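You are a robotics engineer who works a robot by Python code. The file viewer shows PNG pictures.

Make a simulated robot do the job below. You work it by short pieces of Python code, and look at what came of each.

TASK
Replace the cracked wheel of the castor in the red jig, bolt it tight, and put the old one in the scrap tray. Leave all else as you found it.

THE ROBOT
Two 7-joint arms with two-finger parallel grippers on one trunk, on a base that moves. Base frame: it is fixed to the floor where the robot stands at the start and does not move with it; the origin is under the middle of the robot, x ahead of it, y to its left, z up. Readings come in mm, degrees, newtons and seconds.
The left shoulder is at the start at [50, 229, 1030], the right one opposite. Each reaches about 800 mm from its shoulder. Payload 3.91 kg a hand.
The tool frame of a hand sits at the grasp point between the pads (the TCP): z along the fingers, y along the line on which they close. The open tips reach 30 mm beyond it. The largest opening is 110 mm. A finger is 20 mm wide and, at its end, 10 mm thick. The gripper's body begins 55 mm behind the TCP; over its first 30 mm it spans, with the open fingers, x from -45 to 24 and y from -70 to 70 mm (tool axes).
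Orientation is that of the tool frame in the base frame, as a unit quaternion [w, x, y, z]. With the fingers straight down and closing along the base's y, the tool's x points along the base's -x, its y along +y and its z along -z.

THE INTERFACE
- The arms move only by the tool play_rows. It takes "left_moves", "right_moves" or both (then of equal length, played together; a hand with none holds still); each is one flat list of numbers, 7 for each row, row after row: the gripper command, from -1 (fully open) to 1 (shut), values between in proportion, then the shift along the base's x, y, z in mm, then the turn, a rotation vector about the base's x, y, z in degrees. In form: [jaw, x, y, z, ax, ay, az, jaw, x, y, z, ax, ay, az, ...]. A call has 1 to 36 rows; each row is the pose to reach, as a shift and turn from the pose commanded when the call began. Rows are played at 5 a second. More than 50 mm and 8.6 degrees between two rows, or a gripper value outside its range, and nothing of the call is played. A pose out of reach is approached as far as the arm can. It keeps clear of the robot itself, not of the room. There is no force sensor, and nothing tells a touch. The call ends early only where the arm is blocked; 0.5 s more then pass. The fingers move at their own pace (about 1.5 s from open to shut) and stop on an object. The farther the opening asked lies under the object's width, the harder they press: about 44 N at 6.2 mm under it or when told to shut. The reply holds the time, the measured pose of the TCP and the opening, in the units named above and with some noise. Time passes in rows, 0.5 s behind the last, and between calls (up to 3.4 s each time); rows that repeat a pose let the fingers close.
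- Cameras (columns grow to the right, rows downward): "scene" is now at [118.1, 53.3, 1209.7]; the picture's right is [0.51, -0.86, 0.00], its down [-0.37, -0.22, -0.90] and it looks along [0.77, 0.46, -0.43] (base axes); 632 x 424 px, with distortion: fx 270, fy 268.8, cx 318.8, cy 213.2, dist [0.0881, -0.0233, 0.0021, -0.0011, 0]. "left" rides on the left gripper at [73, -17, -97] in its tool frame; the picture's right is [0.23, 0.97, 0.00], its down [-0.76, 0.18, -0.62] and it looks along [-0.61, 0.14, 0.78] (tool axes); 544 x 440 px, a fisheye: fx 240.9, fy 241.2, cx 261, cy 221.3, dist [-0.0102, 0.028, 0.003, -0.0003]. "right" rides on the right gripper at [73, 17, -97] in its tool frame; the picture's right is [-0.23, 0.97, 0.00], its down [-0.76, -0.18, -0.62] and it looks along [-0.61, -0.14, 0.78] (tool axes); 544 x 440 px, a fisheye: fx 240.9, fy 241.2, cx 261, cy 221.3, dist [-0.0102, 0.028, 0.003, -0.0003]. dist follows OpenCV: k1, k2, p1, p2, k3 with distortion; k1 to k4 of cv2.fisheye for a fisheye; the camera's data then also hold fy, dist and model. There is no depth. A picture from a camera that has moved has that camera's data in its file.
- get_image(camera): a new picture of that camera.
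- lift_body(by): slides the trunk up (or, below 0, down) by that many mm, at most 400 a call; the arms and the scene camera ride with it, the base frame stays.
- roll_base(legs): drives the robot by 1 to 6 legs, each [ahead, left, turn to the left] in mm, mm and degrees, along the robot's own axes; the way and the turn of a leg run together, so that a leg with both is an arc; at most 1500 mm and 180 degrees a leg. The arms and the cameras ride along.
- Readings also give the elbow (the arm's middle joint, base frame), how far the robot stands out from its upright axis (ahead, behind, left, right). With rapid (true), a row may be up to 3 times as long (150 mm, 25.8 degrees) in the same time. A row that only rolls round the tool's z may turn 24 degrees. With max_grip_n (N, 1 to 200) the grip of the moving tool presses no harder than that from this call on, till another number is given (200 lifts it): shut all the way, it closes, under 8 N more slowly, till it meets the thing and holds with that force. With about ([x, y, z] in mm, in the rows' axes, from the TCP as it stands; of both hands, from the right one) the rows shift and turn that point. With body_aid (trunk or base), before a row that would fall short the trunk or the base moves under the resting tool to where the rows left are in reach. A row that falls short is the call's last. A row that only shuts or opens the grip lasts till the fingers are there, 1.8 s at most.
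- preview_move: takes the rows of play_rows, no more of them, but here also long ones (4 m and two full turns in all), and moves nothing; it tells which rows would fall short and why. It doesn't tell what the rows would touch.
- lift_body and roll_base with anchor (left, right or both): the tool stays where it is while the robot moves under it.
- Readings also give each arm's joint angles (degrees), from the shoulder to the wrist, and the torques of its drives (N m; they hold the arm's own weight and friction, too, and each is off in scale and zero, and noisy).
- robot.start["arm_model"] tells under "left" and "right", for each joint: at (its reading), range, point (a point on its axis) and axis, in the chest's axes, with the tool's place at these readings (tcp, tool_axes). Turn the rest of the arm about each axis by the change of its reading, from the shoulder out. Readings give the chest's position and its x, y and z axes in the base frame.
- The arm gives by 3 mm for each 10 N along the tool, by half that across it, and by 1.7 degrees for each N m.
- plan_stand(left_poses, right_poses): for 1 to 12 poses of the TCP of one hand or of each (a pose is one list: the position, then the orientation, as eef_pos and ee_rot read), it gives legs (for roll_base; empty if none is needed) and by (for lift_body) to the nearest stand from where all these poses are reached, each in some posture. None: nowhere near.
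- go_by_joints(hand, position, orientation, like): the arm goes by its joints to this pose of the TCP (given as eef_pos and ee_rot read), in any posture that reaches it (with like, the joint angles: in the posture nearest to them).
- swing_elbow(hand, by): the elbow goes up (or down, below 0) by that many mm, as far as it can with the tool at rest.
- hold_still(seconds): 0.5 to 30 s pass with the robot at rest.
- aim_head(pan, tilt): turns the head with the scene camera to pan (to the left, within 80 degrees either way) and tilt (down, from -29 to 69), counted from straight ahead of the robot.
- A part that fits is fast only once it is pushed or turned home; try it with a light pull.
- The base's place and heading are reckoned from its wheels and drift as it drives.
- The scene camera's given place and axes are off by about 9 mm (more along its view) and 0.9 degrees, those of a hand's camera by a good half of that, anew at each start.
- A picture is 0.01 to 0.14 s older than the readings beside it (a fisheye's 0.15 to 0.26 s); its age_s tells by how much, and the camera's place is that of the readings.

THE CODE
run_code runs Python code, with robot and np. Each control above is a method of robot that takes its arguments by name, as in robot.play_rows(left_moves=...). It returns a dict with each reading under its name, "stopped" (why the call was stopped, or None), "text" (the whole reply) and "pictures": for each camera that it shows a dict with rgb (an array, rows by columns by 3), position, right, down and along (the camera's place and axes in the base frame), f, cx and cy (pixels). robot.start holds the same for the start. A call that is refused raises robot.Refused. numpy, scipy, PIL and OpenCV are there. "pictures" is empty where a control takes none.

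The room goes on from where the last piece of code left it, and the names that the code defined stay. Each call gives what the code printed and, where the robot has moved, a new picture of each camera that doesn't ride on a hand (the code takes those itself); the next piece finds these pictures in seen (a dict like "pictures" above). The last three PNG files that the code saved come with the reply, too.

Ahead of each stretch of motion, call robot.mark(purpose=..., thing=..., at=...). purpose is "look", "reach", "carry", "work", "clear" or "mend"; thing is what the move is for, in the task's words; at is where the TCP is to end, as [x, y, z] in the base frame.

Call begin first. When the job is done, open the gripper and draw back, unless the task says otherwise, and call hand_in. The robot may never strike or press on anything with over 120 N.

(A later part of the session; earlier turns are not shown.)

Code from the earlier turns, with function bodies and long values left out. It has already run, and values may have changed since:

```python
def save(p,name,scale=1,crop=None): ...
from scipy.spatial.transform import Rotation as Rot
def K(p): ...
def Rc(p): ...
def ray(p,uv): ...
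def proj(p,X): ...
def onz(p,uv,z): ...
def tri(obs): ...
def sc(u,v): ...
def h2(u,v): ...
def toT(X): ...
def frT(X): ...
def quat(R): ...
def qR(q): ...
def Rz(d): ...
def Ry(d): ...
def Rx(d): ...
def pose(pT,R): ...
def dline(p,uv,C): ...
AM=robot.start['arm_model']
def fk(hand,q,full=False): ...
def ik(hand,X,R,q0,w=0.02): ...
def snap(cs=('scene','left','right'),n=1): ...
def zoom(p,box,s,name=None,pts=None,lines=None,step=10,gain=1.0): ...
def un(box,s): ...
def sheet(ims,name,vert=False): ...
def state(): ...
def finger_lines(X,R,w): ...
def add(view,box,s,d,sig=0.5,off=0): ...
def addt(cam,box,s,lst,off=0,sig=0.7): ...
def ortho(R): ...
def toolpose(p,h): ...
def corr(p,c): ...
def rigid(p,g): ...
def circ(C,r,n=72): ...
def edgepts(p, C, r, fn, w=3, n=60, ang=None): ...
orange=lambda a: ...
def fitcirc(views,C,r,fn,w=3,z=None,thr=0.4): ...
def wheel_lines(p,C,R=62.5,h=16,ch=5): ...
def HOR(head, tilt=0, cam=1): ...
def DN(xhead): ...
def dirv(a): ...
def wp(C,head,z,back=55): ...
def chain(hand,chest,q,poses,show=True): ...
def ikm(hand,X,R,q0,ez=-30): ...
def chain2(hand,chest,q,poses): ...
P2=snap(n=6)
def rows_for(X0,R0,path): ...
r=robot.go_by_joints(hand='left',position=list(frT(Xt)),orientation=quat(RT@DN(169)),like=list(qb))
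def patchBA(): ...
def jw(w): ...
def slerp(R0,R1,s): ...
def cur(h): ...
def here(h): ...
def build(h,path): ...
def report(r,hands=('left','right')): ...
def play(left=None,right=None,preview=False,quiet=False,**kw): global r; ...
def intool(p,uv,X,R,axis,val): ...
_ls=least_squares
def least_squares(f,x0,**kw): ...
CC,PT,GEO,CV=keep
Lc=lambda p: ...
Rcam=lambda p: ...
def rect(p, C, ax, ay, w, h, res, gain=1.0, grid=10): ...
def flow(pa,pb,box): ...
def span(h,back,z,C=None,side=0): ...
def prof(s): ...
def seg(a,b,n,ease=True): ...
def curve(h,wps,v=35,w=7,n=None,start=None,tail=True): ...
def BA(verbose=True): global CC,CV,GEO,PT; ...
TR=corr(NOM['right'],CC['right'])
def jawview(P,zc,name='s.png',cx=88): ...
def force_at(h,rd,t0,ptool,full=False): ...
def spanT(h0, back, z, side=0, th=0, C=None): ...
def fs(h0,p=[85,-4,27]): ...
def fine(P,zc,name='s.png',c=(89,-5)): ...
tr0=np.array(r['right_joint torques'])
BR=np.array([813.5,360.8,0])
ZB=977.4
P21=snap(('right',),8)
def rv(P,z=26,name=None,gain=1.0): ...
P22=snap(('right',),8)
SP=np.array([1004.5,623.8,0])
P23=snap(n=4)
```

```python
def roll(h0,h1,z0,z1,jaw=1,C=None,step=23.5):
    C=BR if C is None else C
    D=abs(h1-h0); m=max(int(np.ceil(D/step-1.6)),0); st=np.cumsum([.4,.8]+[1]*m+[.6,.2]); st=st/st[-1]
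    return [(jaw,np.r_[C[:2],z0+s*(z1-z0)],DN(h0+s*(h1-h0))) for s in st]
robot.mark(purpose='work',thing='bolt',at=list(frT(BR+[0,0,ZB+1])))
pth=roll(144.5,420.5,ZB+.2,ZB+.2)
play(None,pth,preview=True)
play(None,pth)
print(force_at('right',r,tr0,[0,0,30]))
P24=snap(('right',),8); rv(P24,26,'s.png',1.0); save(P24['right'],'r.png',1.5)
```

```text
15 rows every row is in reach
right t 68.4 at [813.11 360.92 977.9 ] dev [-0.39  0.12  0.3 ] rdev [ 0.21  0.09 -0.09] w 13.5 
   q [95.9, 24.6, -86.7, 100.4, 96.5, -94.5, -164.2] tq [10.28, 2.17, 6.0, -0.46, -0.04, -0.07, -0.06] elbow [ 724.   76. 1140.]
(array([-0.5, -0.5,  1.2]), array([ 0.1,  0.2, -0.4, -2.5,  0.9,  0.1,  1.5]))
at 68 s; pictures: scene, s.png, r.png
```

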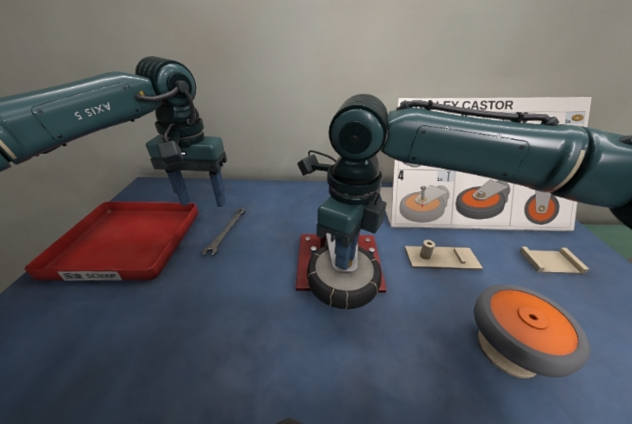

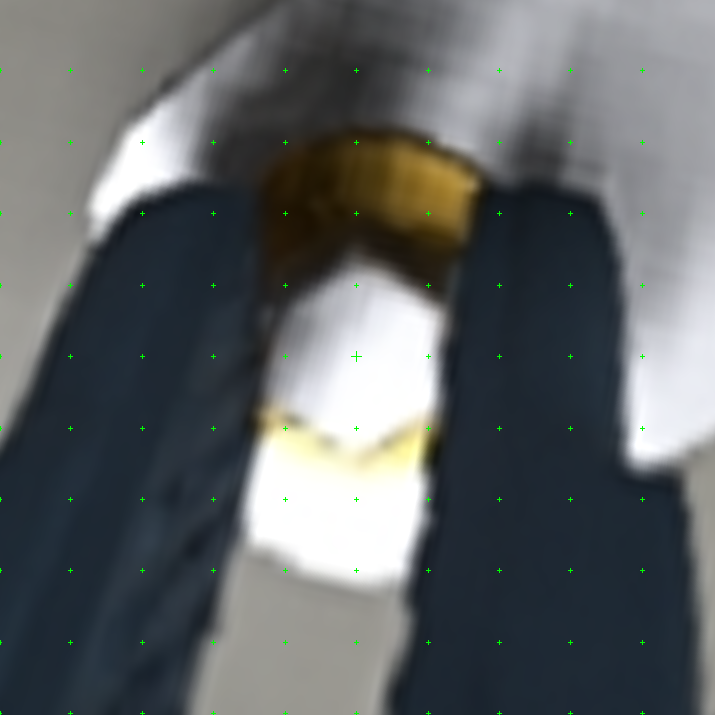

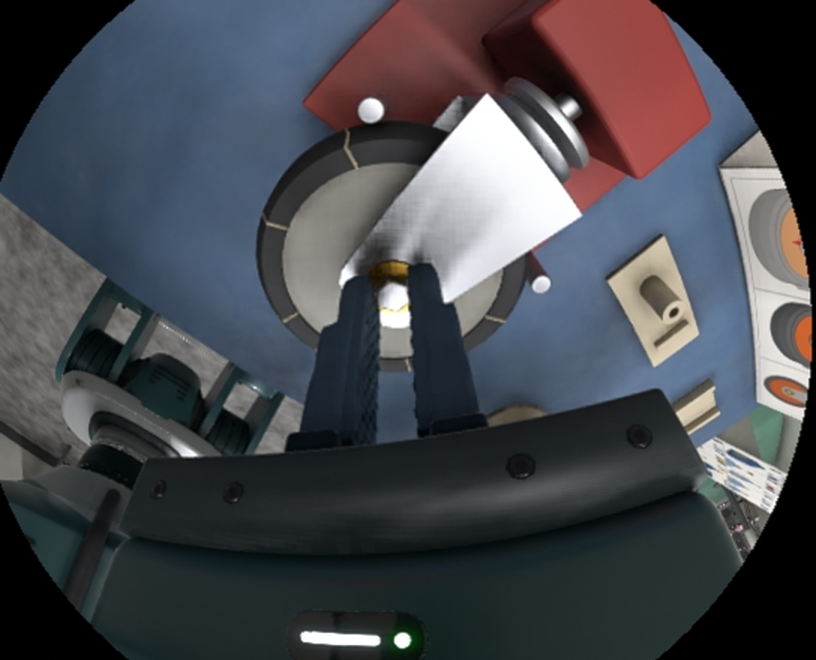

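```python
TURN=300.
def regrip(h_from,h_to,z0,z1,C=None):
    C=BR if C is None else C
    p=[(jw(22),np.r_[C[:2],z0],DN(h_from))]+roll(h_from,h_to,z0,z1,jw(22),C)
    p+=[(1,p[-1][1],p[-1][2])]
    return p
def washer_edge(P):
    # forward rim of the washer in the tool-fixed picture -> height of the fingers above it
    a=np.asarray(rect(dict(TR,rgb=P['right']['rgb']),[0,0,26],[0,1,0],[1,0,0],50,50,0.07,1,0),float)
    return a
play(None,regrip(420.5,120.5,ZB+.4,ZB+.6))
Pa=snap(('right',),4)
play(None,roll(120.5,420.5,ZB+.8,ZB+.6+1+2.5)); TURN+=300
print(force_at('right',r,tr0,[0,0,30]))
Pb=snap(('right',),4); sheet([rv(Pa),rv(Pb)],'s.png')
```

```text
right t 72.9 at [813.51 360.42 978.2 ] dev [ 0.01 -0.38  0.2 ] rdev [-0.28  0.2   0.13] w 13.3 
   q [110.3, 23.1, -104.2, 100.2, 107.6, -81.5, 132.8] tq [10.6, 2.14, 5.83, -1.18, -0.03, 0.08, 0.04] elbow [ 715.   88. 1209.]
right t 76.5 at [811.42 360.68 978.6 ] dev [-2.08 -0.12 -2.9 ] rdev [-0.05  0.1   0.07] w 13.2 
   q [97.1, 24.6, -87.2, 100.4, 97.5, -94.5, -164.4] tq [12.55, 2.45, 8.66, -1.21, -0.26, 0.03, 0.07] elbow [ 724.   77. 1145.]
(array([ 0.7, -0.3,  8.6]), array([ 1. ,  0.2, -1. , -1.9,  0.8,  0.2, -1.7]))
at 77 s; pictures: scene, s.png
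```

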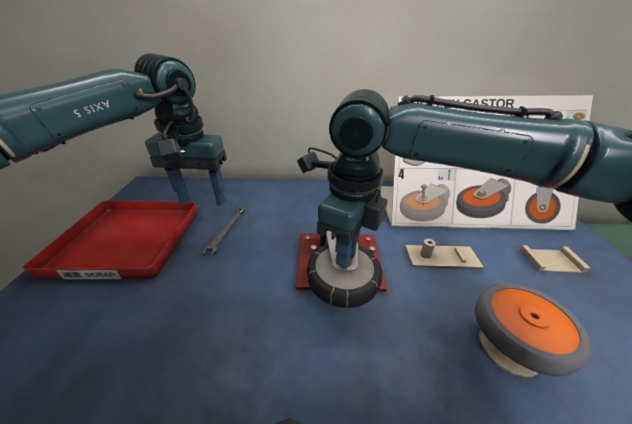

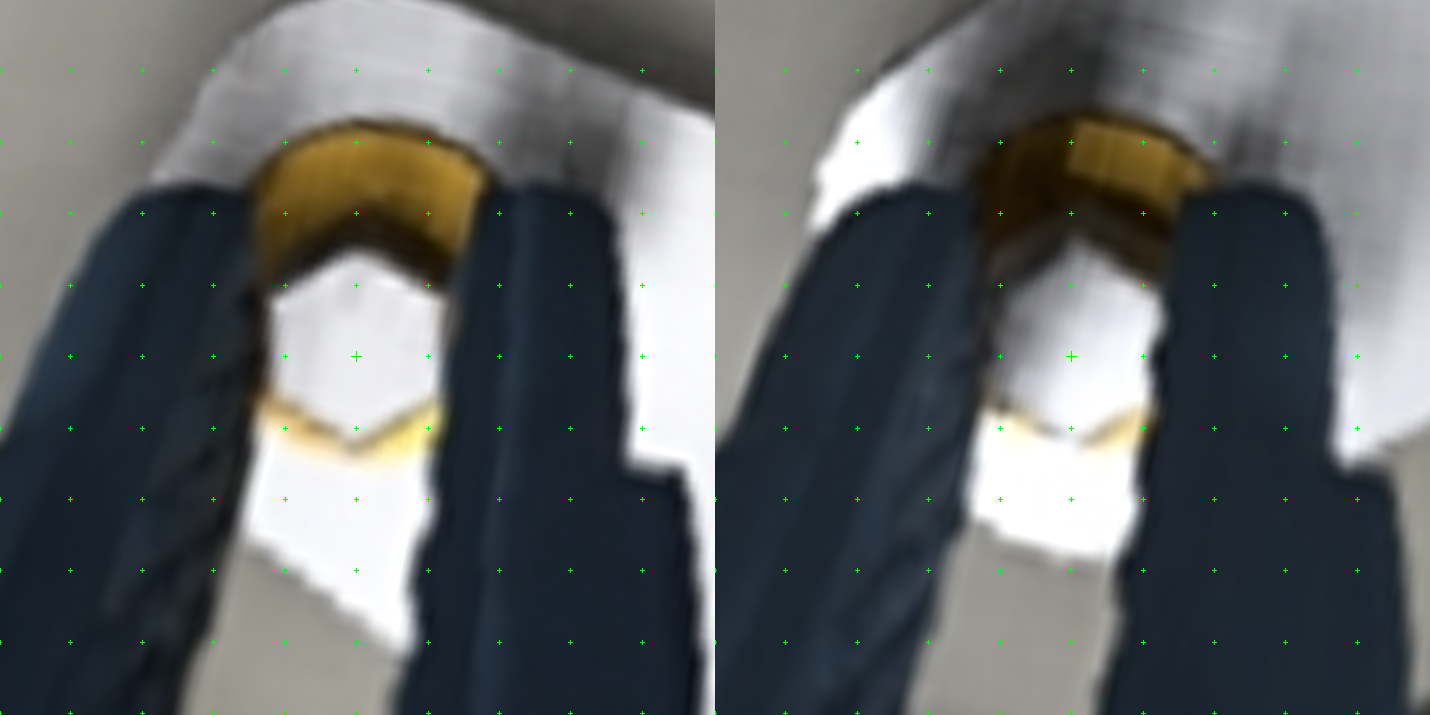

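```python
def stroke_out(zg,pull=1.8):
    global TURN,Pa,Pb
    z=cur('right')[0][2]
    play(None,regrip(420.5,120.5,z-pull,zg),quiet=True)
    play(None,roll(120.5,420.5,zg+.2,zg+1.04+pull)); TURN+=300
    F=force_at('right',r,tr0,[0,0,30])[0]; print(TURN,F)
    Pb=snap(('right',),4); return F
stroke_out(977.6); rv(Pb,26,'s.png')
```

```text
right t 84.4 at [813.14 359.68 979.1 ] dev [-0.36 -1.12 -1.34] rdev [0.06 0.15 0.32] w 13.6 
   q [95.9, 24.6, -86.6, 100.5, 96.5, -94.8, -164.6] tq [12.78, 1.64, 7.35, -1.34, -0.8, 0.05, -0.08] elbow [ 722.   76. 1142.]
900.0 [ 2.9 -0.6  5.3]
at 84 s; pictures: scene, s.png
```

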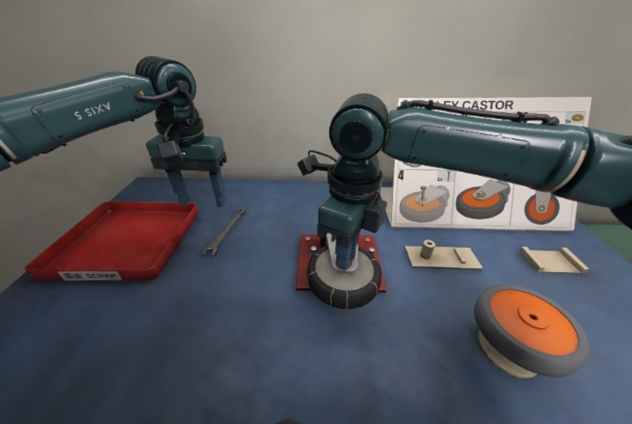

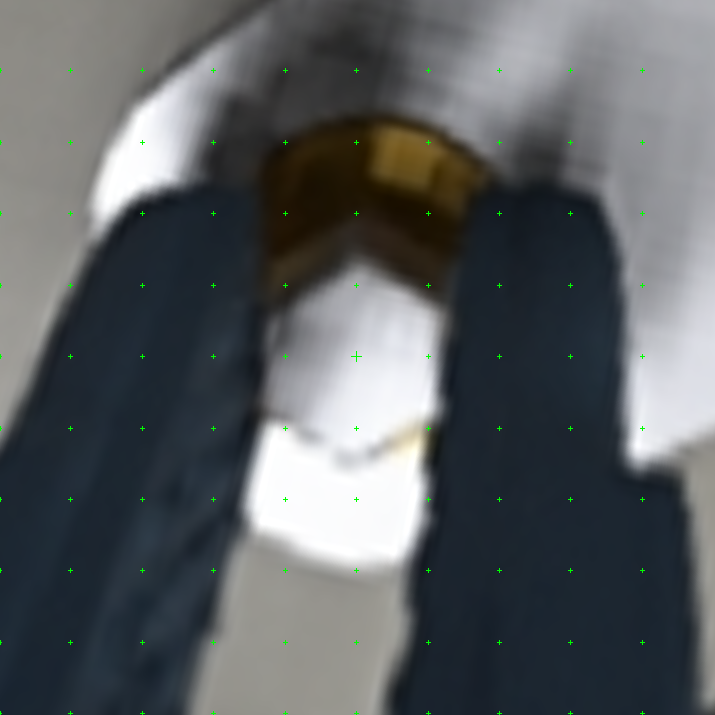

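```python
ims=[]
for k in range(2):
    F=stroke_out(977.8+0.6*k,2.2); ims.append(rv(Pb))
    if F[2]<3.5: break
sheet(ims,'s.png')
```

```text
right t 92.4 at [814.19 361.6  978.2 ] dev [ 0.69  0.8  -2.84] rdev [-0.2   0.16  0.23] w 13.6 
   q [96.1, 24.4, -86.7, 100.4, 96.5, -94.9, -164.2] tq [12.55, 1.89, 7.9, -0.7, -0.17, 0.06, 0.08] elbow [ 723.   78. 1143.]
1200.0 [0.2 0.  6.8]
right t 100.1 at [812.64 360.61 979.7 ] dev [-0.86 -0.19 -1.94] rdev [-0.09  0.21 -0.09] w 13.5 
   q [95.9, 24.5, -86.0, 100.4, 96.6, -95.4, -164.1] tq [11.22, 1.94, 7.03, -0.47, -0.08, 0.04, -0.06] elbow [ 724.   74. 1140.]
1500.0 [-0.2 -0.   3.9]
at 100 s; pictures: scene, s.png
```

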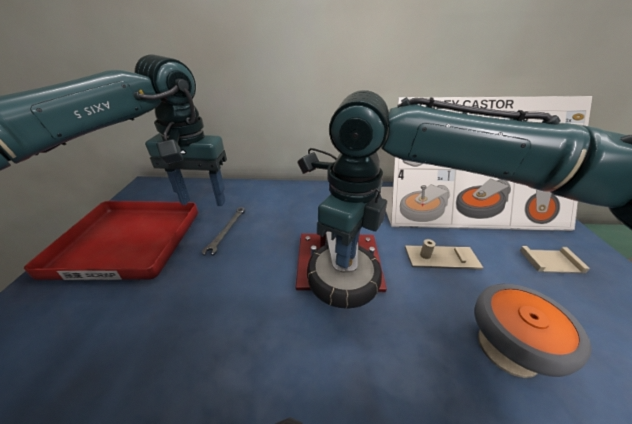

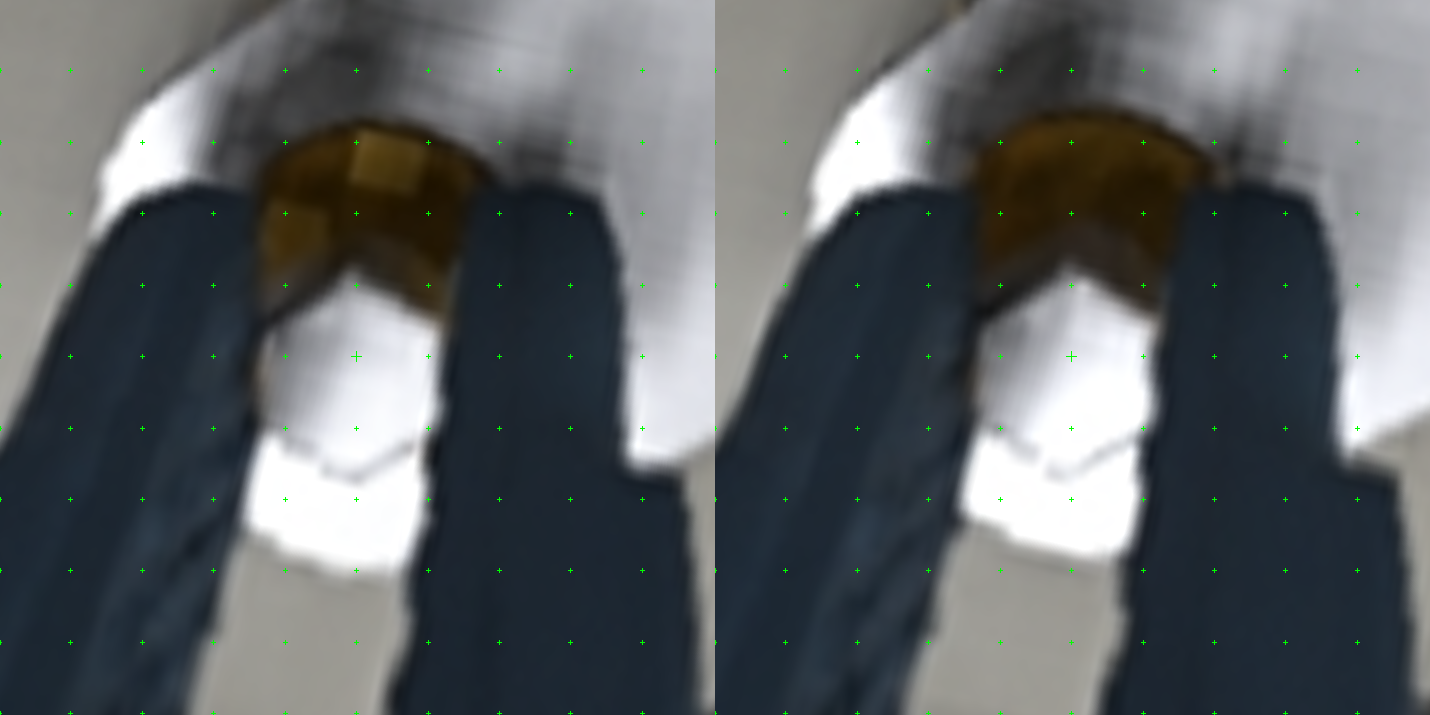

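```python
play(None,seg(here('right'),(1,BR+[0,0,984.6],DN(420.5)),3)); print(force_at('right',r,tr0,[0,0,30])[0])
Pc=snap(('right',),4); sheet([rv(Pb),rv(Pc)],'s.png')
```

```text
right t 100.8 at [812.64 360.61 979.7 ] dev [-0.86 -0.19 -4.9 ] rdev [-0.14  0.31 -0.09] w 13.5 
   q [95.9, 24.5, -86.0, 100.3, 96.7, -95.5, -164.1] tq [13.44, 2.17, 8.92, -1.27, -0.67, 0.0, -0.02] elbow [ 723.   78. 1141.]
[ 2.3 -0.7  9.5]
at 101 s; pictures: scene, s.png
```

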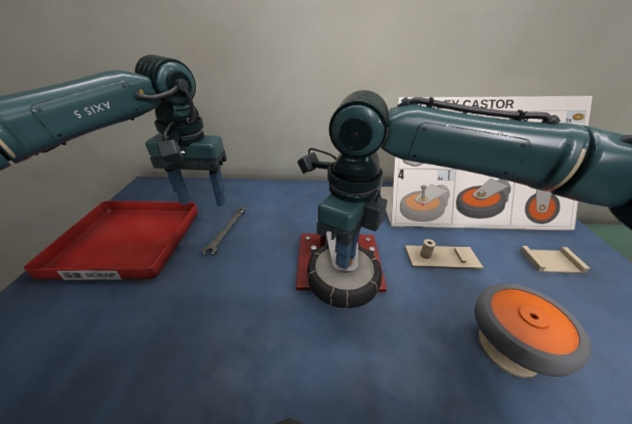

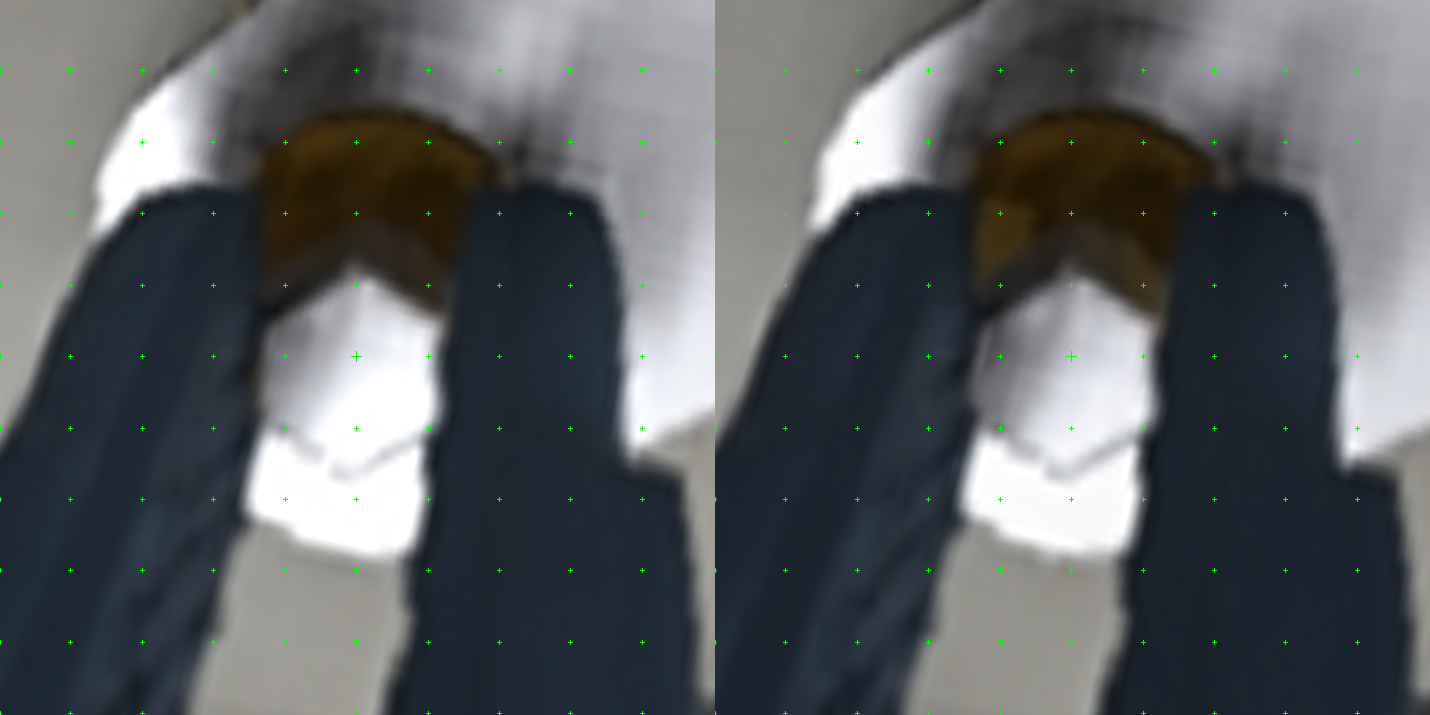

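```python
def stroke_out(zg,pull=3.0):
    global TURN,Pa,Pb
    z=toT(r['right_eef_pos'])[2]
    play(None,regrip(420.5,120.5,z,zg),quiet=True)
    play(None,roll(120.5,420.5,zg+.2,zg+1.04+pull)); TURN+=300
    F=force_at('right',r,tr0,[0,0,30])[0]; dz=toT(r['right_eef_pos'])[2]-cur('right')[0][2]; print(TURN,F,dz)
    Pb=snap(('right',),4); return F,dz
ims=[]
for k in range(2):
    F,dz=stroke_out(979.5+1.0*k); ims.append(rv(Pb))
    if F[2]<4 or dz>-1.3: break
sheet(ims,'s.png')
```

```text
right t 108.7 at [813.74 360.98 979.8 ] dev [ 0.24  0.18 -3.74] rdev [0.06 0.15 0.07] w 13.6 
   q [95.4, 24.5, -85.7, 100.5, 96.1, -95.6, -164.1] tq [13.23, 2.41, 8.17, -0.61, -0.35, -0.03, 0.02] elbow [ 722.   73. 1140.]
1800.0 [ 0.8 -0.6  8. ] -3.740000000000009
right t 117.2 at [812.9  360.86 984.6 ] dev [-0.6   0.06  0.06] rdev [-0.2   0.16  0.32] w 13.2 
   q [95.2, 24.4, -84.8, 100.4, 96.1, -96.5, -164.3] tq [10.42, 1.92, 6.02, -0.3, -0.07, -0.06, -0.03] elbow [ 727.   74. 1137.]
2100.0 [-0.4 -0.4  1.3] 0.06000000000005912
at 117 s; pictures: scene, s.png
```

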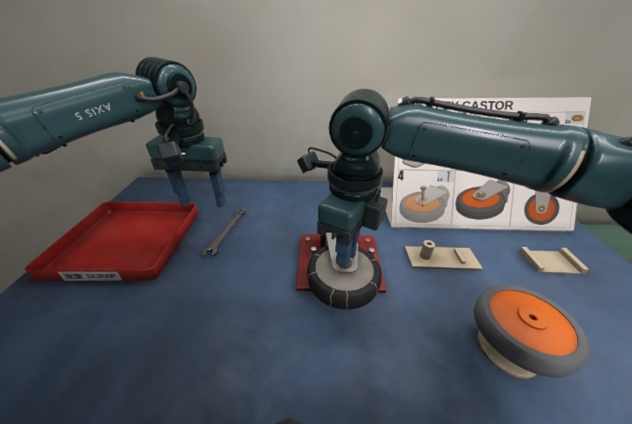

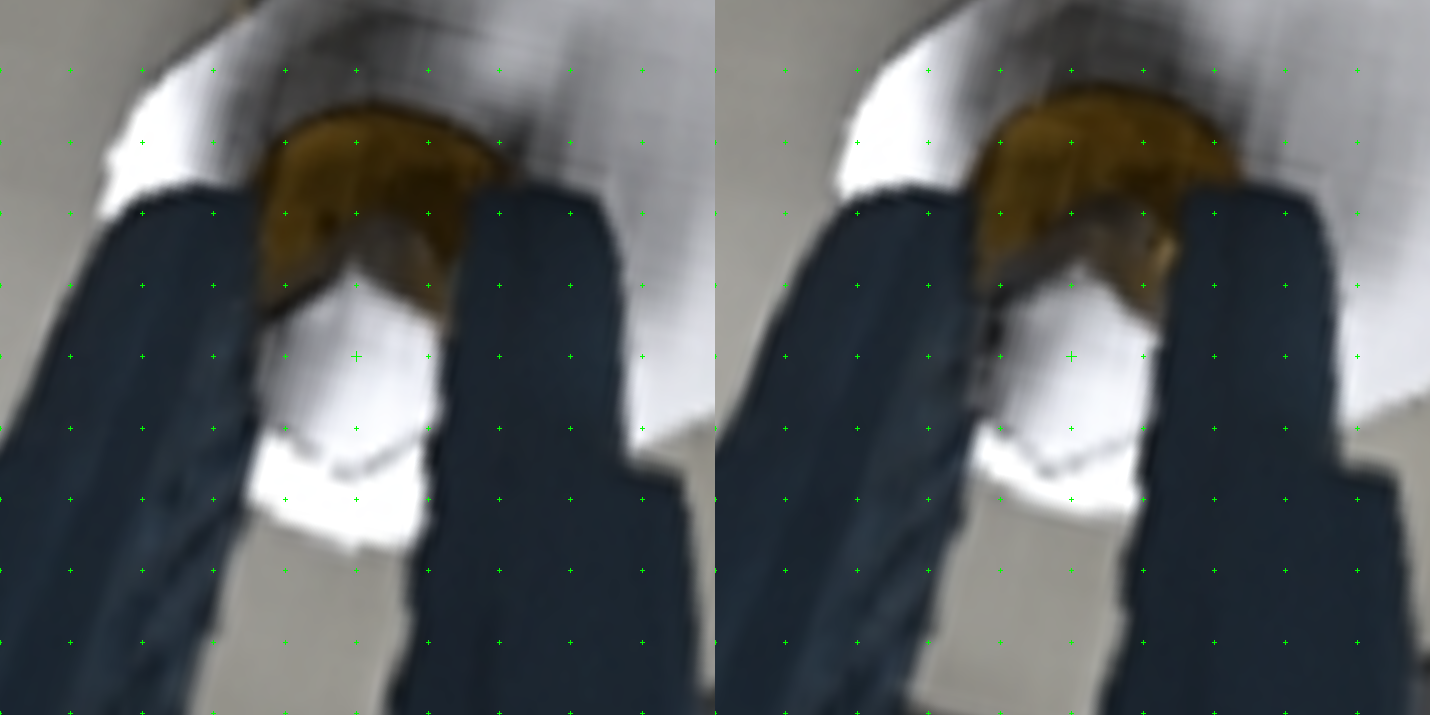

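```python
Pfree=Pb
robot.mark(purpose='carry',thing='bolt',at=list(frT(BR+[0,0,1055])))
play(None,[(1,BR+[0,0,z],DN(420.5)) for z in (987,992,999,1007,1015,1023,1031,1039,1046,1051,1054,1055,1055)])
print(force_at('right',r,tr0,[0,0,30])[0])
P25=snap(n=8); save(P25['right'],'r.png',2); zoom(P25['scene'],(290,170,400,315),7,'s.png')
```

```text
right t 119.8 at [ 813.37  360.24 1053.8 ] dev [-0.13 -0.56 -1.2 ] rdev [0.   0.   0.07] w 13.2 
   q [101.5, 22.9, -80.4, 96.3, 102.5, -102.8, -165.0] tq [11.03, 1.5, 5.77, -1.12, 0.08, 0.0, 0.01] elbow [ 721.   87. 1176.]
[-0.7 -0.1  1.4]
at 120 s; pictures: scene, r.png, s.png
```

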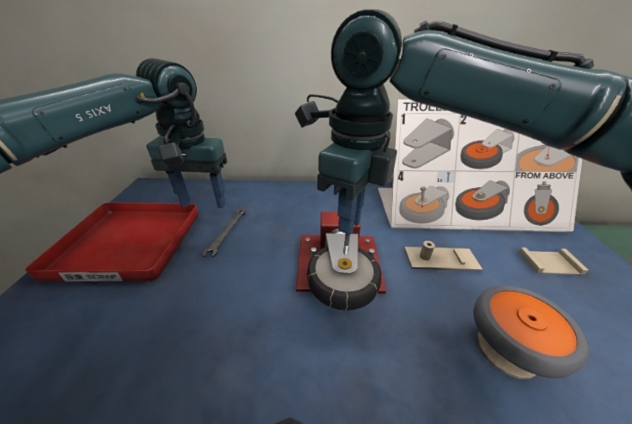

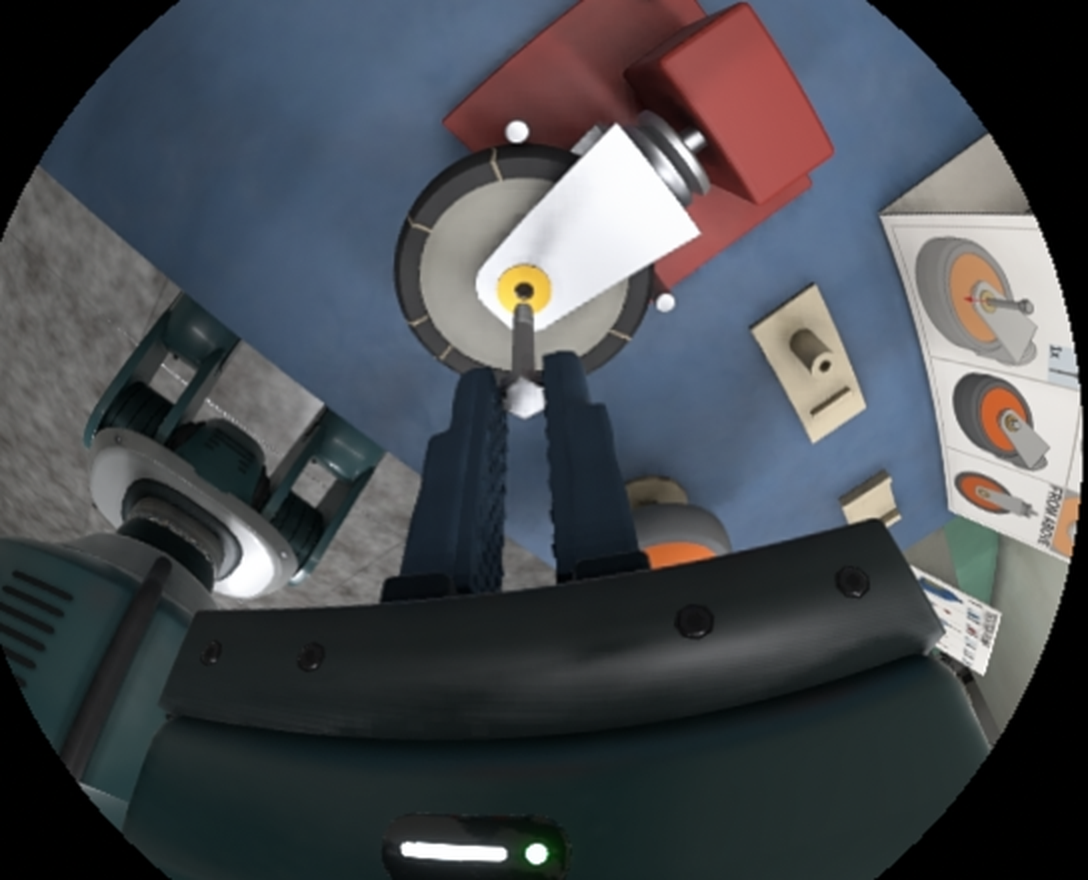

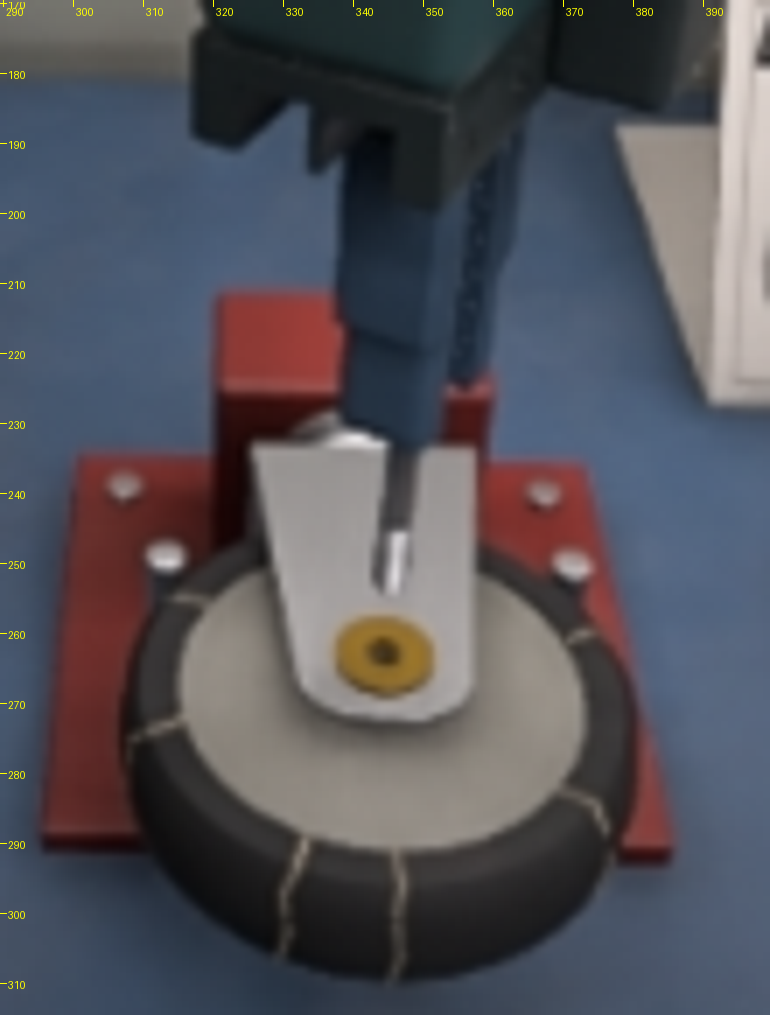

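```python
chest=toT(r['chest position']); print(chest)
u=un((195,100),6)
print('tray rim',toT(onz(CV['l1'],np.array([u(85,665),u(735,775),u(545,1150),u(42,1072)]),880)))
def ike(hand,X,R,q0,ez):
    rg=np.array(AM[hand]['range'],float); q0=np.clip(np.array(q0,float),rg[:,0]+1.1,rg[:,1]-1.1)
    def f(q):
        x,r_,pts,_=fk(hand,q,True); return np.r_[x-X,Rot.from_matrix(r_@R.T).as_rotvec()*200,0.1*(pts[3][2]-ez)]
    s=_ls(f,q0,bounds=(rg[:,0]+1,rg[:,1]-1),max_nfev=80)
    return s.x,np.linalg.norm(s.fun[:6])
NW=toT(PT['nw']); NW[2]=0; W0=np.array([813.8,361.7,0])
for H in (-75,):
  for ez in (980,1040,1090):
    for q0 in ([80,50,-90,120,-90,-25,-130],[80,50,-90,120,90,25,50]):
      print('H',H,'ez',ez); q=np.array(q0,float)
      for nm,X in [('pre',wp(W0,H,921,135)),('old',wp(W0,H,921,62)),('out',wp(W0,H,921,62)-[95,0,0]),('new',wp(NW,H,921,62))]:
        q,e=ike('left',X-chest,HOR(H,1.5,-1),q,ez-chest[2]); print('  ',nm,q.round(),round(e,1),(fk('left',q,True)[2][3]+chest).round())
```

```text
[ 385.1  415.  1112.5]
tray rim [[ 857.4  712.   880. ]
 [ 852.2  929.2  880. ]
 [1075.2  932.4  880. ]
 [1073.7  712.3  880. ]]
H -75 ez 980
   pre [  57.   63.  -89.  118. -163.  -22.  -47.] 0.8 [ 569.  910. 1024.]
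   old [  56.   49.  -86.  114. -163.  -13.  -47.] 0.2 [615. 866. 991.]
   out [  45.   56.  -86.  131. -113.   -7. -107.] 0.0 [572. 889. 980.]
   new [  66.    4. -103.  102.  -40.  -28. -165.] 0.0 [716. 646. 980.]
H -75 ez 980
   pre [ 36.  60. -64. 118. -16.  22. 161.] 0.0 [542. 904. 980.]
   old [ 52.  49. -81. 114.   3.  12. 145.] 0.0 [608. 865. 980.]
   out [ 45.  56. -86. 131.  67.   7.  73.] 0.0 [572. 889. 980.]
   new [  66.    4. -103.  102.  140.   28.   15.] 0.0 [716. 646. 980.]
H -75 ez 1040
   pre [  64.   62.  -98.  118. -154.  -24.  -55.] 0.0 [ 579.  909. 1040.]
   old [  72.   48. -106.  114. -124.  -20.  -80.] 0.0 [ 644.  863. 1040.]
   out [  71.   53. -114.  131.  -93.  -22. -121.] 0.0 [ 622.  881. 1040.]
   new [  78.   -0. -115.  102.  -45.  -38. -146.] 0.0 [ 737.  624. 1040.]
H -75 ez 1040
   pre [ 64.  62. -98. 118.  26.  24. 125.] 0.0 [ 579.  909. 1040.]
   old [  72.   48. -106.  114.   56.   20.  100.] 0.0 [ 644.  863. 1040.]
   out [  71.   53. -114.  131.   87.   22.   59.] 0.0 [ 622.  881. 1040.]
   new [  78.   -0. -115.  102.  135.   38.   34.] 0.0 [ 737.  624. 1040.]
H -75 ez 1090
   pre [  86.   58. -125.  118. -128.  -31.  -76.] 0.0 [ 612.  898. 1090.]
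   old [  87.   43. -125.  114. -106.  -30.  -92.] 0.0 [ 671.  845. 1090.]
   out [  88.   46. -133.  131.  -87.  -35. -121.] 0.0 [ 660.  857. 1090.]
   new [  88.   -6. -124.  102.  -45.  -46. -134.] 0.0 [ 741.  596. 1090.]
H -75 ez 1090
   pre [  86.   58. -125.  118.   52.   31.  104.] 0.0 [ 612.  898. 1090.]
   old [  87.   43. -125.  114.   74.   30.   88.] 0.0 [ 671.  845. 1090.]
   out [  88.   46. -133.  131.   93.   35.   59.] 0.0 [ 660.  857. 1090.]
   new [  88.   -6. -124.  102.  135.   46.   46.] 0.0 [ 741.  596. 1090.]
at 120 s; pictures: none, as the robot has not moved
```

```python
def handpts():
    P_=[[x,y,z] for x in(-45,24) for y in(-70,70) for z in(-55,-110)]+[[x,y,30] for x in(-10,10) for y in(-42,42)]+[[73+a,-17+b,-97+c] for a in(-20,35) for b in(-28,28) for c in(-35,20)]
    return np.array(P_,float)
def simj(hand,qa,qb,extra=None,n=9):
    HP=handpts() if extra is None else np.r_[handpts(),extra]
    for s in np.linspace(0,1,n):
        X,R,pts,_=fk(hand,np.array(qa)+s*(np.array(qb)-np.array(qa)),True); W=HP@R.T+X+chest; i=W[:,2].argmin()
        print((X+chest).round(),'z',R[:,2].round(2),'low',W[i].round(),'elbow',(pts[3]+chest).round())
H=-75; Xp=wp(W0,H,945,150); Rp=HOR(H,6,-1)
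qb,e=ike('left',Xp-chest,Rp,[75,60,-110,118,-140,-25,-70],1075-chest[2]); print(qb,e)
simj('left',r['left_joint angles'],qb)
```

```text
[  76.7   66.8 -105.7  122.3 -158.2  -20.4  -45.5] 4.713700180433758e-13
[954. 635. 990.] z [-0.  0. -1.] low [963. 593. 960.] elbow [ 704.  797. 1139.]
[983. 644. 960.] z [ 0.2 -0.  -1. ] low [975. 684. 928.] elbow [ 693.  816. 1127.]
[1003.  644.  941.] z [ 0.4 -0.  -0.9] low [998. 681. 903.] elbow [ 680.  834. 1115.]
[1010.  634.  930.] z [ 0.6 -0.1 -0.8] low [1011.  665.  887.] elbow [ 666.  852. 1105.]
[1001.  614.  924.] z [ 0.7 -0.3 -0.7] low [1008.  636.  877.] elbow [ 649.  868. 1096.]
[972. 585. 922.] z [ 0.7 -0.5 -0.5] low [985. 596. 872.] elbow [ 631.  884. 1088.]
[924. 554. 925.] z [ 0.6 -0.7 -0.4] low [937. 551. 874.] elbow [ 612.  898. 1082.]
[857. 526. 932.] z [ 0.5 -0.8 -0.2] low [813. 583. 875.] elbow [ 591.  910. 1077.]
[775. 507. 945.] z [ 0.3 -1.  -0.1] low [736. 560. 881.] elbow [ 570.  921. 1075.]
at 120 s; pictures: none, as the robot has not moved
```

```python
Xp=np.array([772,500,990.]); Rp=HOR(-66,5,-1)
qb,e=ike('left',Xp-chest,Rp,qb,1110-chest[2]); print(qb,e)
simj('left',r['left_joint angles'],qb)
```

```text
[  93.    68.  -118.   132.5 -102.4  -14.1  -94.2] 4.73932720397772e-13
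[954. 635. 990.] z [-0.  0. -1.] low [963. 593. 960.] elbow [ 704.  797. 1139.]
[966. 627. 968.] z [ 0.2 -0.1 -1. ] low [960. 667. 934.] elbow [ 692.  817. 1135.]
[968. 614. 950.] z [ 0.3 -0.2 -0.9] low [966. 649. 911.] elbow [ 679.  836. 1131.]
[959. 596. 936.] z [ 0.4 -0.3 -0.9] low [961. 625. 893.] elbow [ 663.  854. 1128.]
[939. 574. 928.] z [ 0.5 -0.4 -0.8] low [944. 595. 880.] elbow [ 647.  871. 1124.]
[908. 551. 928.] z [ 0.5 -0.6 -0.7] low [915. 562. 877.] elbow [ 629.  887. 1120.]
[868. 529. 937.] z [ 0.5 -0.7 -0.5] low [875. 527. 885.] elbow [ 610.  901. 1117.]
[821. 511. 958.] z [ 0.4 -0.8 -0.3] low [777. 572. 905.] elbow [ 589.  914. 1113.]
[772. 500. 990.] z [ 0.4 -0.9 -0.1] low [788. 574. 925.] elbow [ 568.  925. 1110.]
at 120 s; pictures: none, as the robot has not moved
```

```python
def simc(hand,path,q):
    q=np.array(q,float); out=[]
    for jaw,X,R in path:
        q,e=ik(hand,X-chest,R,q,w=0.05); out.append((q.round(),round(e,1),(fk(hand,q,True)[2][3]+chest).round()))
    return out
for hm in (-45,-55,-62):
    pth=curve('left',[(jw(60),[860,560,985],HOR(hm+15,50,-1)),(jw(60),[785,505,950],HOR(hm,12,-1)),(jw(60),wp(W0,-68,926,125),HOR(-68,2,-1))],v=30,w=7)
    print(hm); play(pth,preview=True)
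    for o in simc('left',pth,r['left_joint angles'])[::2]: print('   ',*o)
```

```text
-45
24 rows every row is in reach
    [  95.   34.  -86.   71.  -88.   97. -143.] 0.0 [ 702.  801. 1138.]
    [  94.   39.  -84.   80.  -87.   91. -129.] 0.0 [ 688.  824. 1131.]
    [  92.   45.  -82.   90.  -88.   84. -113.] 0.0 [ 670.  847. 1122.]
    [ 90.  49. -80. 101. -92.  76. -96.] 0.0 [ 652.  867. 1114.]
    [ 87.  53. -80. 111. -99.  69. -77.] 0.0 [ 636.  881. 1107.]
    [  85.   56.  -79.  121. -111.   66.  -56.] 0.0 [ 626.  889. 1098.]
    [  79.   60.  -78.  131. -125.   57.  -45.] 0.0 [ 605.  902. 1082.]
    [  67.   64.  -78.  138. -146.   44.  -36.] 0.0 [ 578.  914. 1057.]
    [  29.   60.  -51.  140. -163.   35.  -45.] 0.2 [529. 905. 972.]
    [  21.   59.  -48.  135. -160.   16.  -56.] 0.0 [509. 902. 956.]
    [  35.   62.  -66.  128. -158.   -2.  -57.] 0.0 [534. 909. 984.]
    [  40.   62.  -73.  125. -160.   -9.  -55.] 0.0 [546. 908. 992.]
-55
21 rows every row is in reach
    [  95.   34.  -86.   71.  -88.   97. -143.] 0.0 [ 702.  802. 1138.]
    [  93.   40.  -83.   81.  -86.   90. -129.] 0.0 [ 686.  827. 1129.]
    [  91.   46.  -81.   92.  -86.   82. -113.] 0.0 [ 665.  853. 1119.]
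    [ 88.  52. -79. 104. -90.  73. -96.] 0.0 [ 643.  874. 1109.]
    [ 85.  56. -78. 115. -99.  64. -77.] 0.0 [ 624.  890. 1100.]
    [  80.   60.  -78.  125. -111.   54.  -62.] 0.0 [ 603.  904. 1087.]
    [  71.   66.  -77.  132. -124.   37.  -59.] 0.0 [ 572.  919. 1069.]
    [  53.   68.  -72.  135. -147.   21.  -51.] 0.1 [ 547.  924. 1037.]
    [  38.   65.  -66.  131. -160.    5.  -50.] 0.0 [ 534.  917. 1001.]
    [  40.   62.  -71.  126. -162.   -7.  -52.] 0.0 [543. 909. 992.]
    [  40.   62.  -72.  125. -163.   -9.  -52.] 0.0 [545. 907. 990.]
-62
20 rows every row is in reach
    [  95.   34.  -86.   71.  -87.   97. -143.] 0.0 [ 702.  802. 1138.]
    [  93.   40.  -83.   81.  -85.   90. -130.] 0.0 [ 685.  828. 1128.]
    [  90.   46.  -80.   93.  -85.   81. -115.] 0.0 [ 663.  855. 1117.]
    [  87.   52.  -79.  104.  -88.   71. -100.] 0.0 [ 640.  877. 1106.]
    [ 84.  57. -78. 116. -96.  61. -81.] 0.0 [ 619.  894. 1097.]
    [  78.   63.  -77.  124. -103.   48.  -75.] 0.0 [ 592.  911. 1083.]
    [  70.   68.  -78.  130. -110.   29.  -78.] 0.0 [ 564.  923. 1069.]
    [  59.   69.  -78.  131. -119.   10.  -80.] 0.0 [ 548.  926. 1048.]
    [  55.   65.  -85.  128. -126.   -6.  -83.] 0.0 [ 556.  918. 1029.]
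    [  54.   63.  -88.  125. -129.  -12.  -83.] 0.0 [ 565.  911. 1020.]
at 120 s; pictures: scene
```

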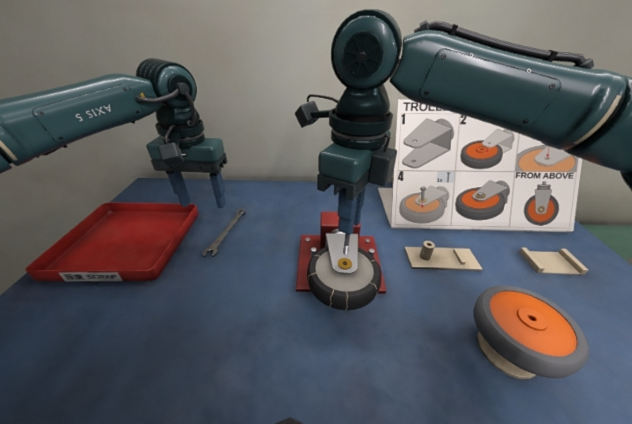

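```python
H=-68
pth=curve('left',[(jw(60),[860,560,985],HOR(-52,50,-1)),(jw(60),[785,505,952],HOR(-68,13,-1)),(jw(60),wp(W0,H,927,112),HOR(H,2,-1))],v=30,w=7)
for o in simc('left',pth,r['left_joint angles'])[::3]: print('   ',*o)
robot.mark(purpose='reach',thing='cracked wheel',at=list(frT(wp(W0,H,921,62))))
play(pth)
P26=snap(n=8); save(P26['left'],'l.png',2); zoom(P26['scene'],(130,190,400,400),4,'s.png',gain=1.3)
```

```text
[  95.   34.  -86.   71.  -87.   97. -143.] 0.0 [ 701.  802. 1137.]
    [  91.   44.  -81.   88.  -84.   85. -123.] 0.0 [ 672.  844. 1120.]
    [  86.   53.  -78.  106.  -87.   69. -100.] 0.0 [ 635.  881. 1103.]
    [ 78.  62. -76. 121. -96.  49. -85.] 0.0 [ 595.  909. 1085.]
    [  66.   69.  -77.  128.  -90.   22. -103.] 0.0 [ 555.  926. 1063.]
    [  31.   60.  -56.  126.  -64.   12. -149.] 0.1 [533. 904. 973.]
    [  22.   53.  -50.  124.  -61.   13. -159.] 0.0 [521. 882. 933.]
left t 124.2 at [771.26 465.67 927.6 ] dev [-0.59  0.13  0.6 ] rdev [-0.31  0.27 -0.11] w 59.1 
   q [20.5, 52.8, -48.1, 124.8, -63.8, 13.5, -156.2] tq [7.34, 3.33, 5.16, 3.99, 0.21, -0.4, 0.07] elbow [516. 883. 928.]
at 124 s; pictures: scene, l.png, s.png
```

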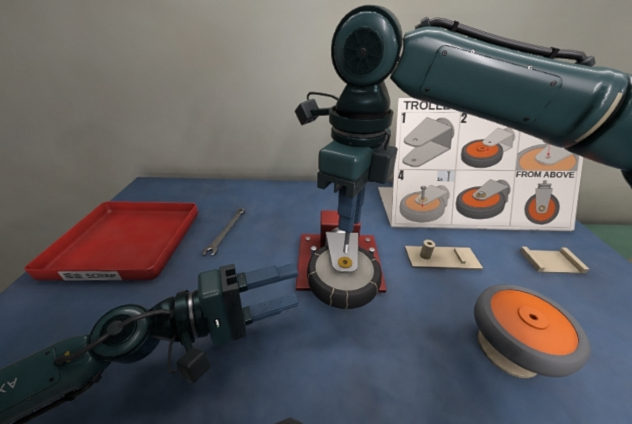

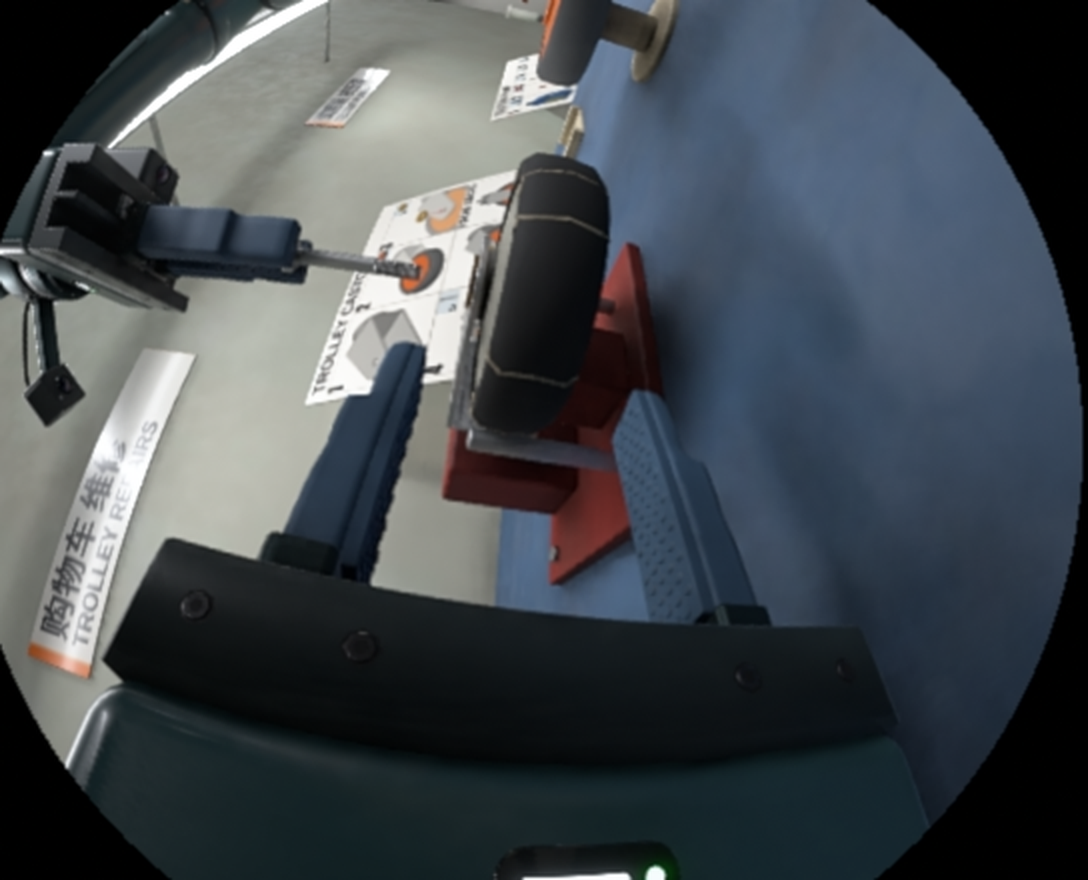

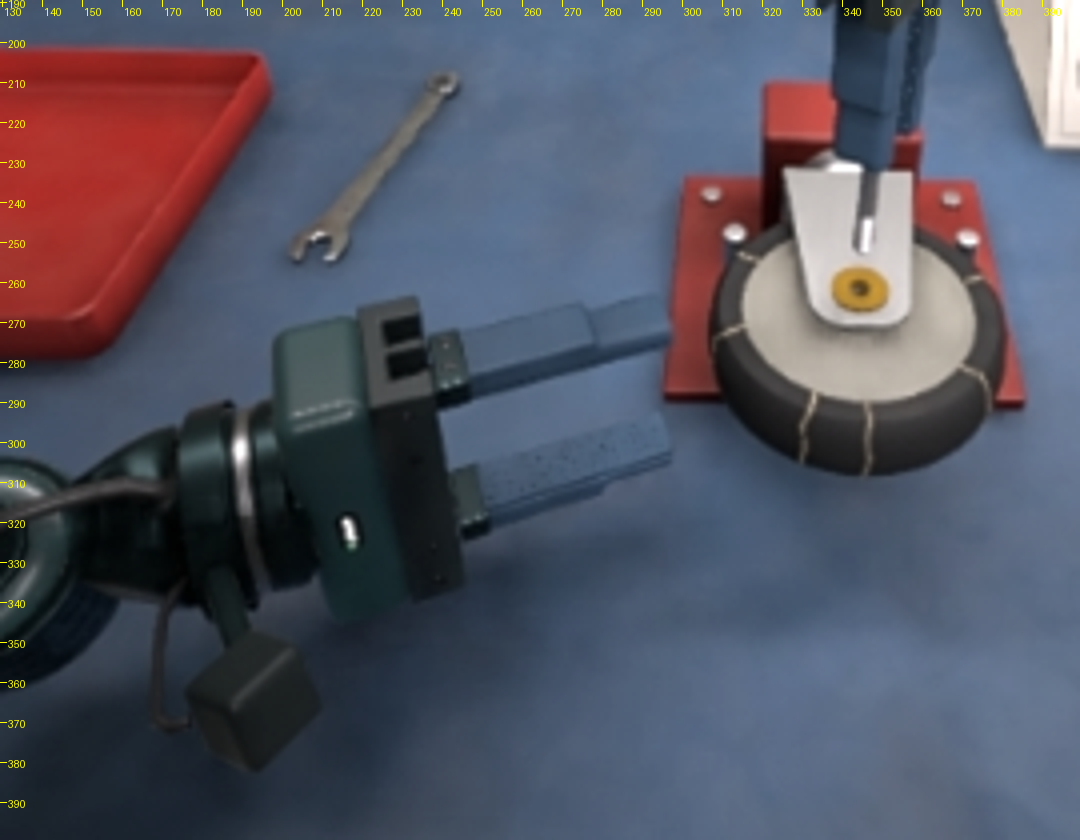

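```python
Lp=Lc(P26['left']); print(toT(toolpose(P26['left'],'left')[0]),toT(Lp['position']))
def sideview(p,C,w=170,h=130,res=0.12,gain=1.6,grid=10):
    d=C-p['position']; d[2]=0; d/=np.linalg.norm(d); return rect(p,C,[d[1],-d[0],0],[0,0,1],w,h,res,gain,grid)
sideview(Lp,frT(W0+[0,0,920]),170,160,0.13,2.2).save('s.png')
sideview(Lp,frT(NW+[0,0,920]),170,160,0.25,1.6).save('l.png')
zoom(Lp,(215,65,335,235),6,'r.png',lines=wheel_lines(Lp,frT(W0+[0,0,920])),gain=2)
pth=curve('left',[(1,wp(W0,H,921,62),HOR(H,1.5,-1)),(1,wp(W0,H,921,62)-[95,0,0],HOR(H,1.5,-1)),(1,wp(NW,H,921,62),HOR(H,1.5,-1))],v=20)
for o in simc('left',pth,r['left_joint angles'])[::2]: print('   ',*o)
```

```text
[771.5 467.2 927.9] [669.4 520.6 950.3]
    [  23.   51.  -51.  123.  -66.   13. -155.] 0.0 [528. 875. 927.]
    [  34.   47.  -63.  119.  -72.    6. -148.] 0.1 [568. 858. 930.]
    [  38.   50.  -71.  123.  -72.   -0. -147.] 0.1 [573. 868. 947.]
    [  44.   54.  -85.  132.  -64.  -12. -157.] 0.1 [572. 884. 971.]
    [  44.   55.  -88.  135.  -63.  -15. -161.] 0.0 [570. 887. 973.]
    [  46.   52.  -91.  135.  -58.  -17. -164.] 0.0 [583. 878. 971.]
    [  50.   47.  -95.  133.  -52.  -22. -170.] 0.0 [609. 856. 967.]
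    [  57.   38. -101.  130.  -48.  -29. -171.] 0.0 [647. 819. 969.]
    [  61.   27. -105.  125.  -44.  -36. -171.] 0.0 [683. 768. 972.]
    [  64.   16. -106.  117.  -39.  -40. -171.] 0.0 [705. 709. 973.]
    [  64.    5. -105.  108.  -36.  -40. -171.] 0.0 [712. 654. 972.]
    [  64.    2. -104.  104.  -35.  -40. -171.] 0.0 [712. 634. 972.]
at 124 s; pictures: s.png, l.png, r.png
```

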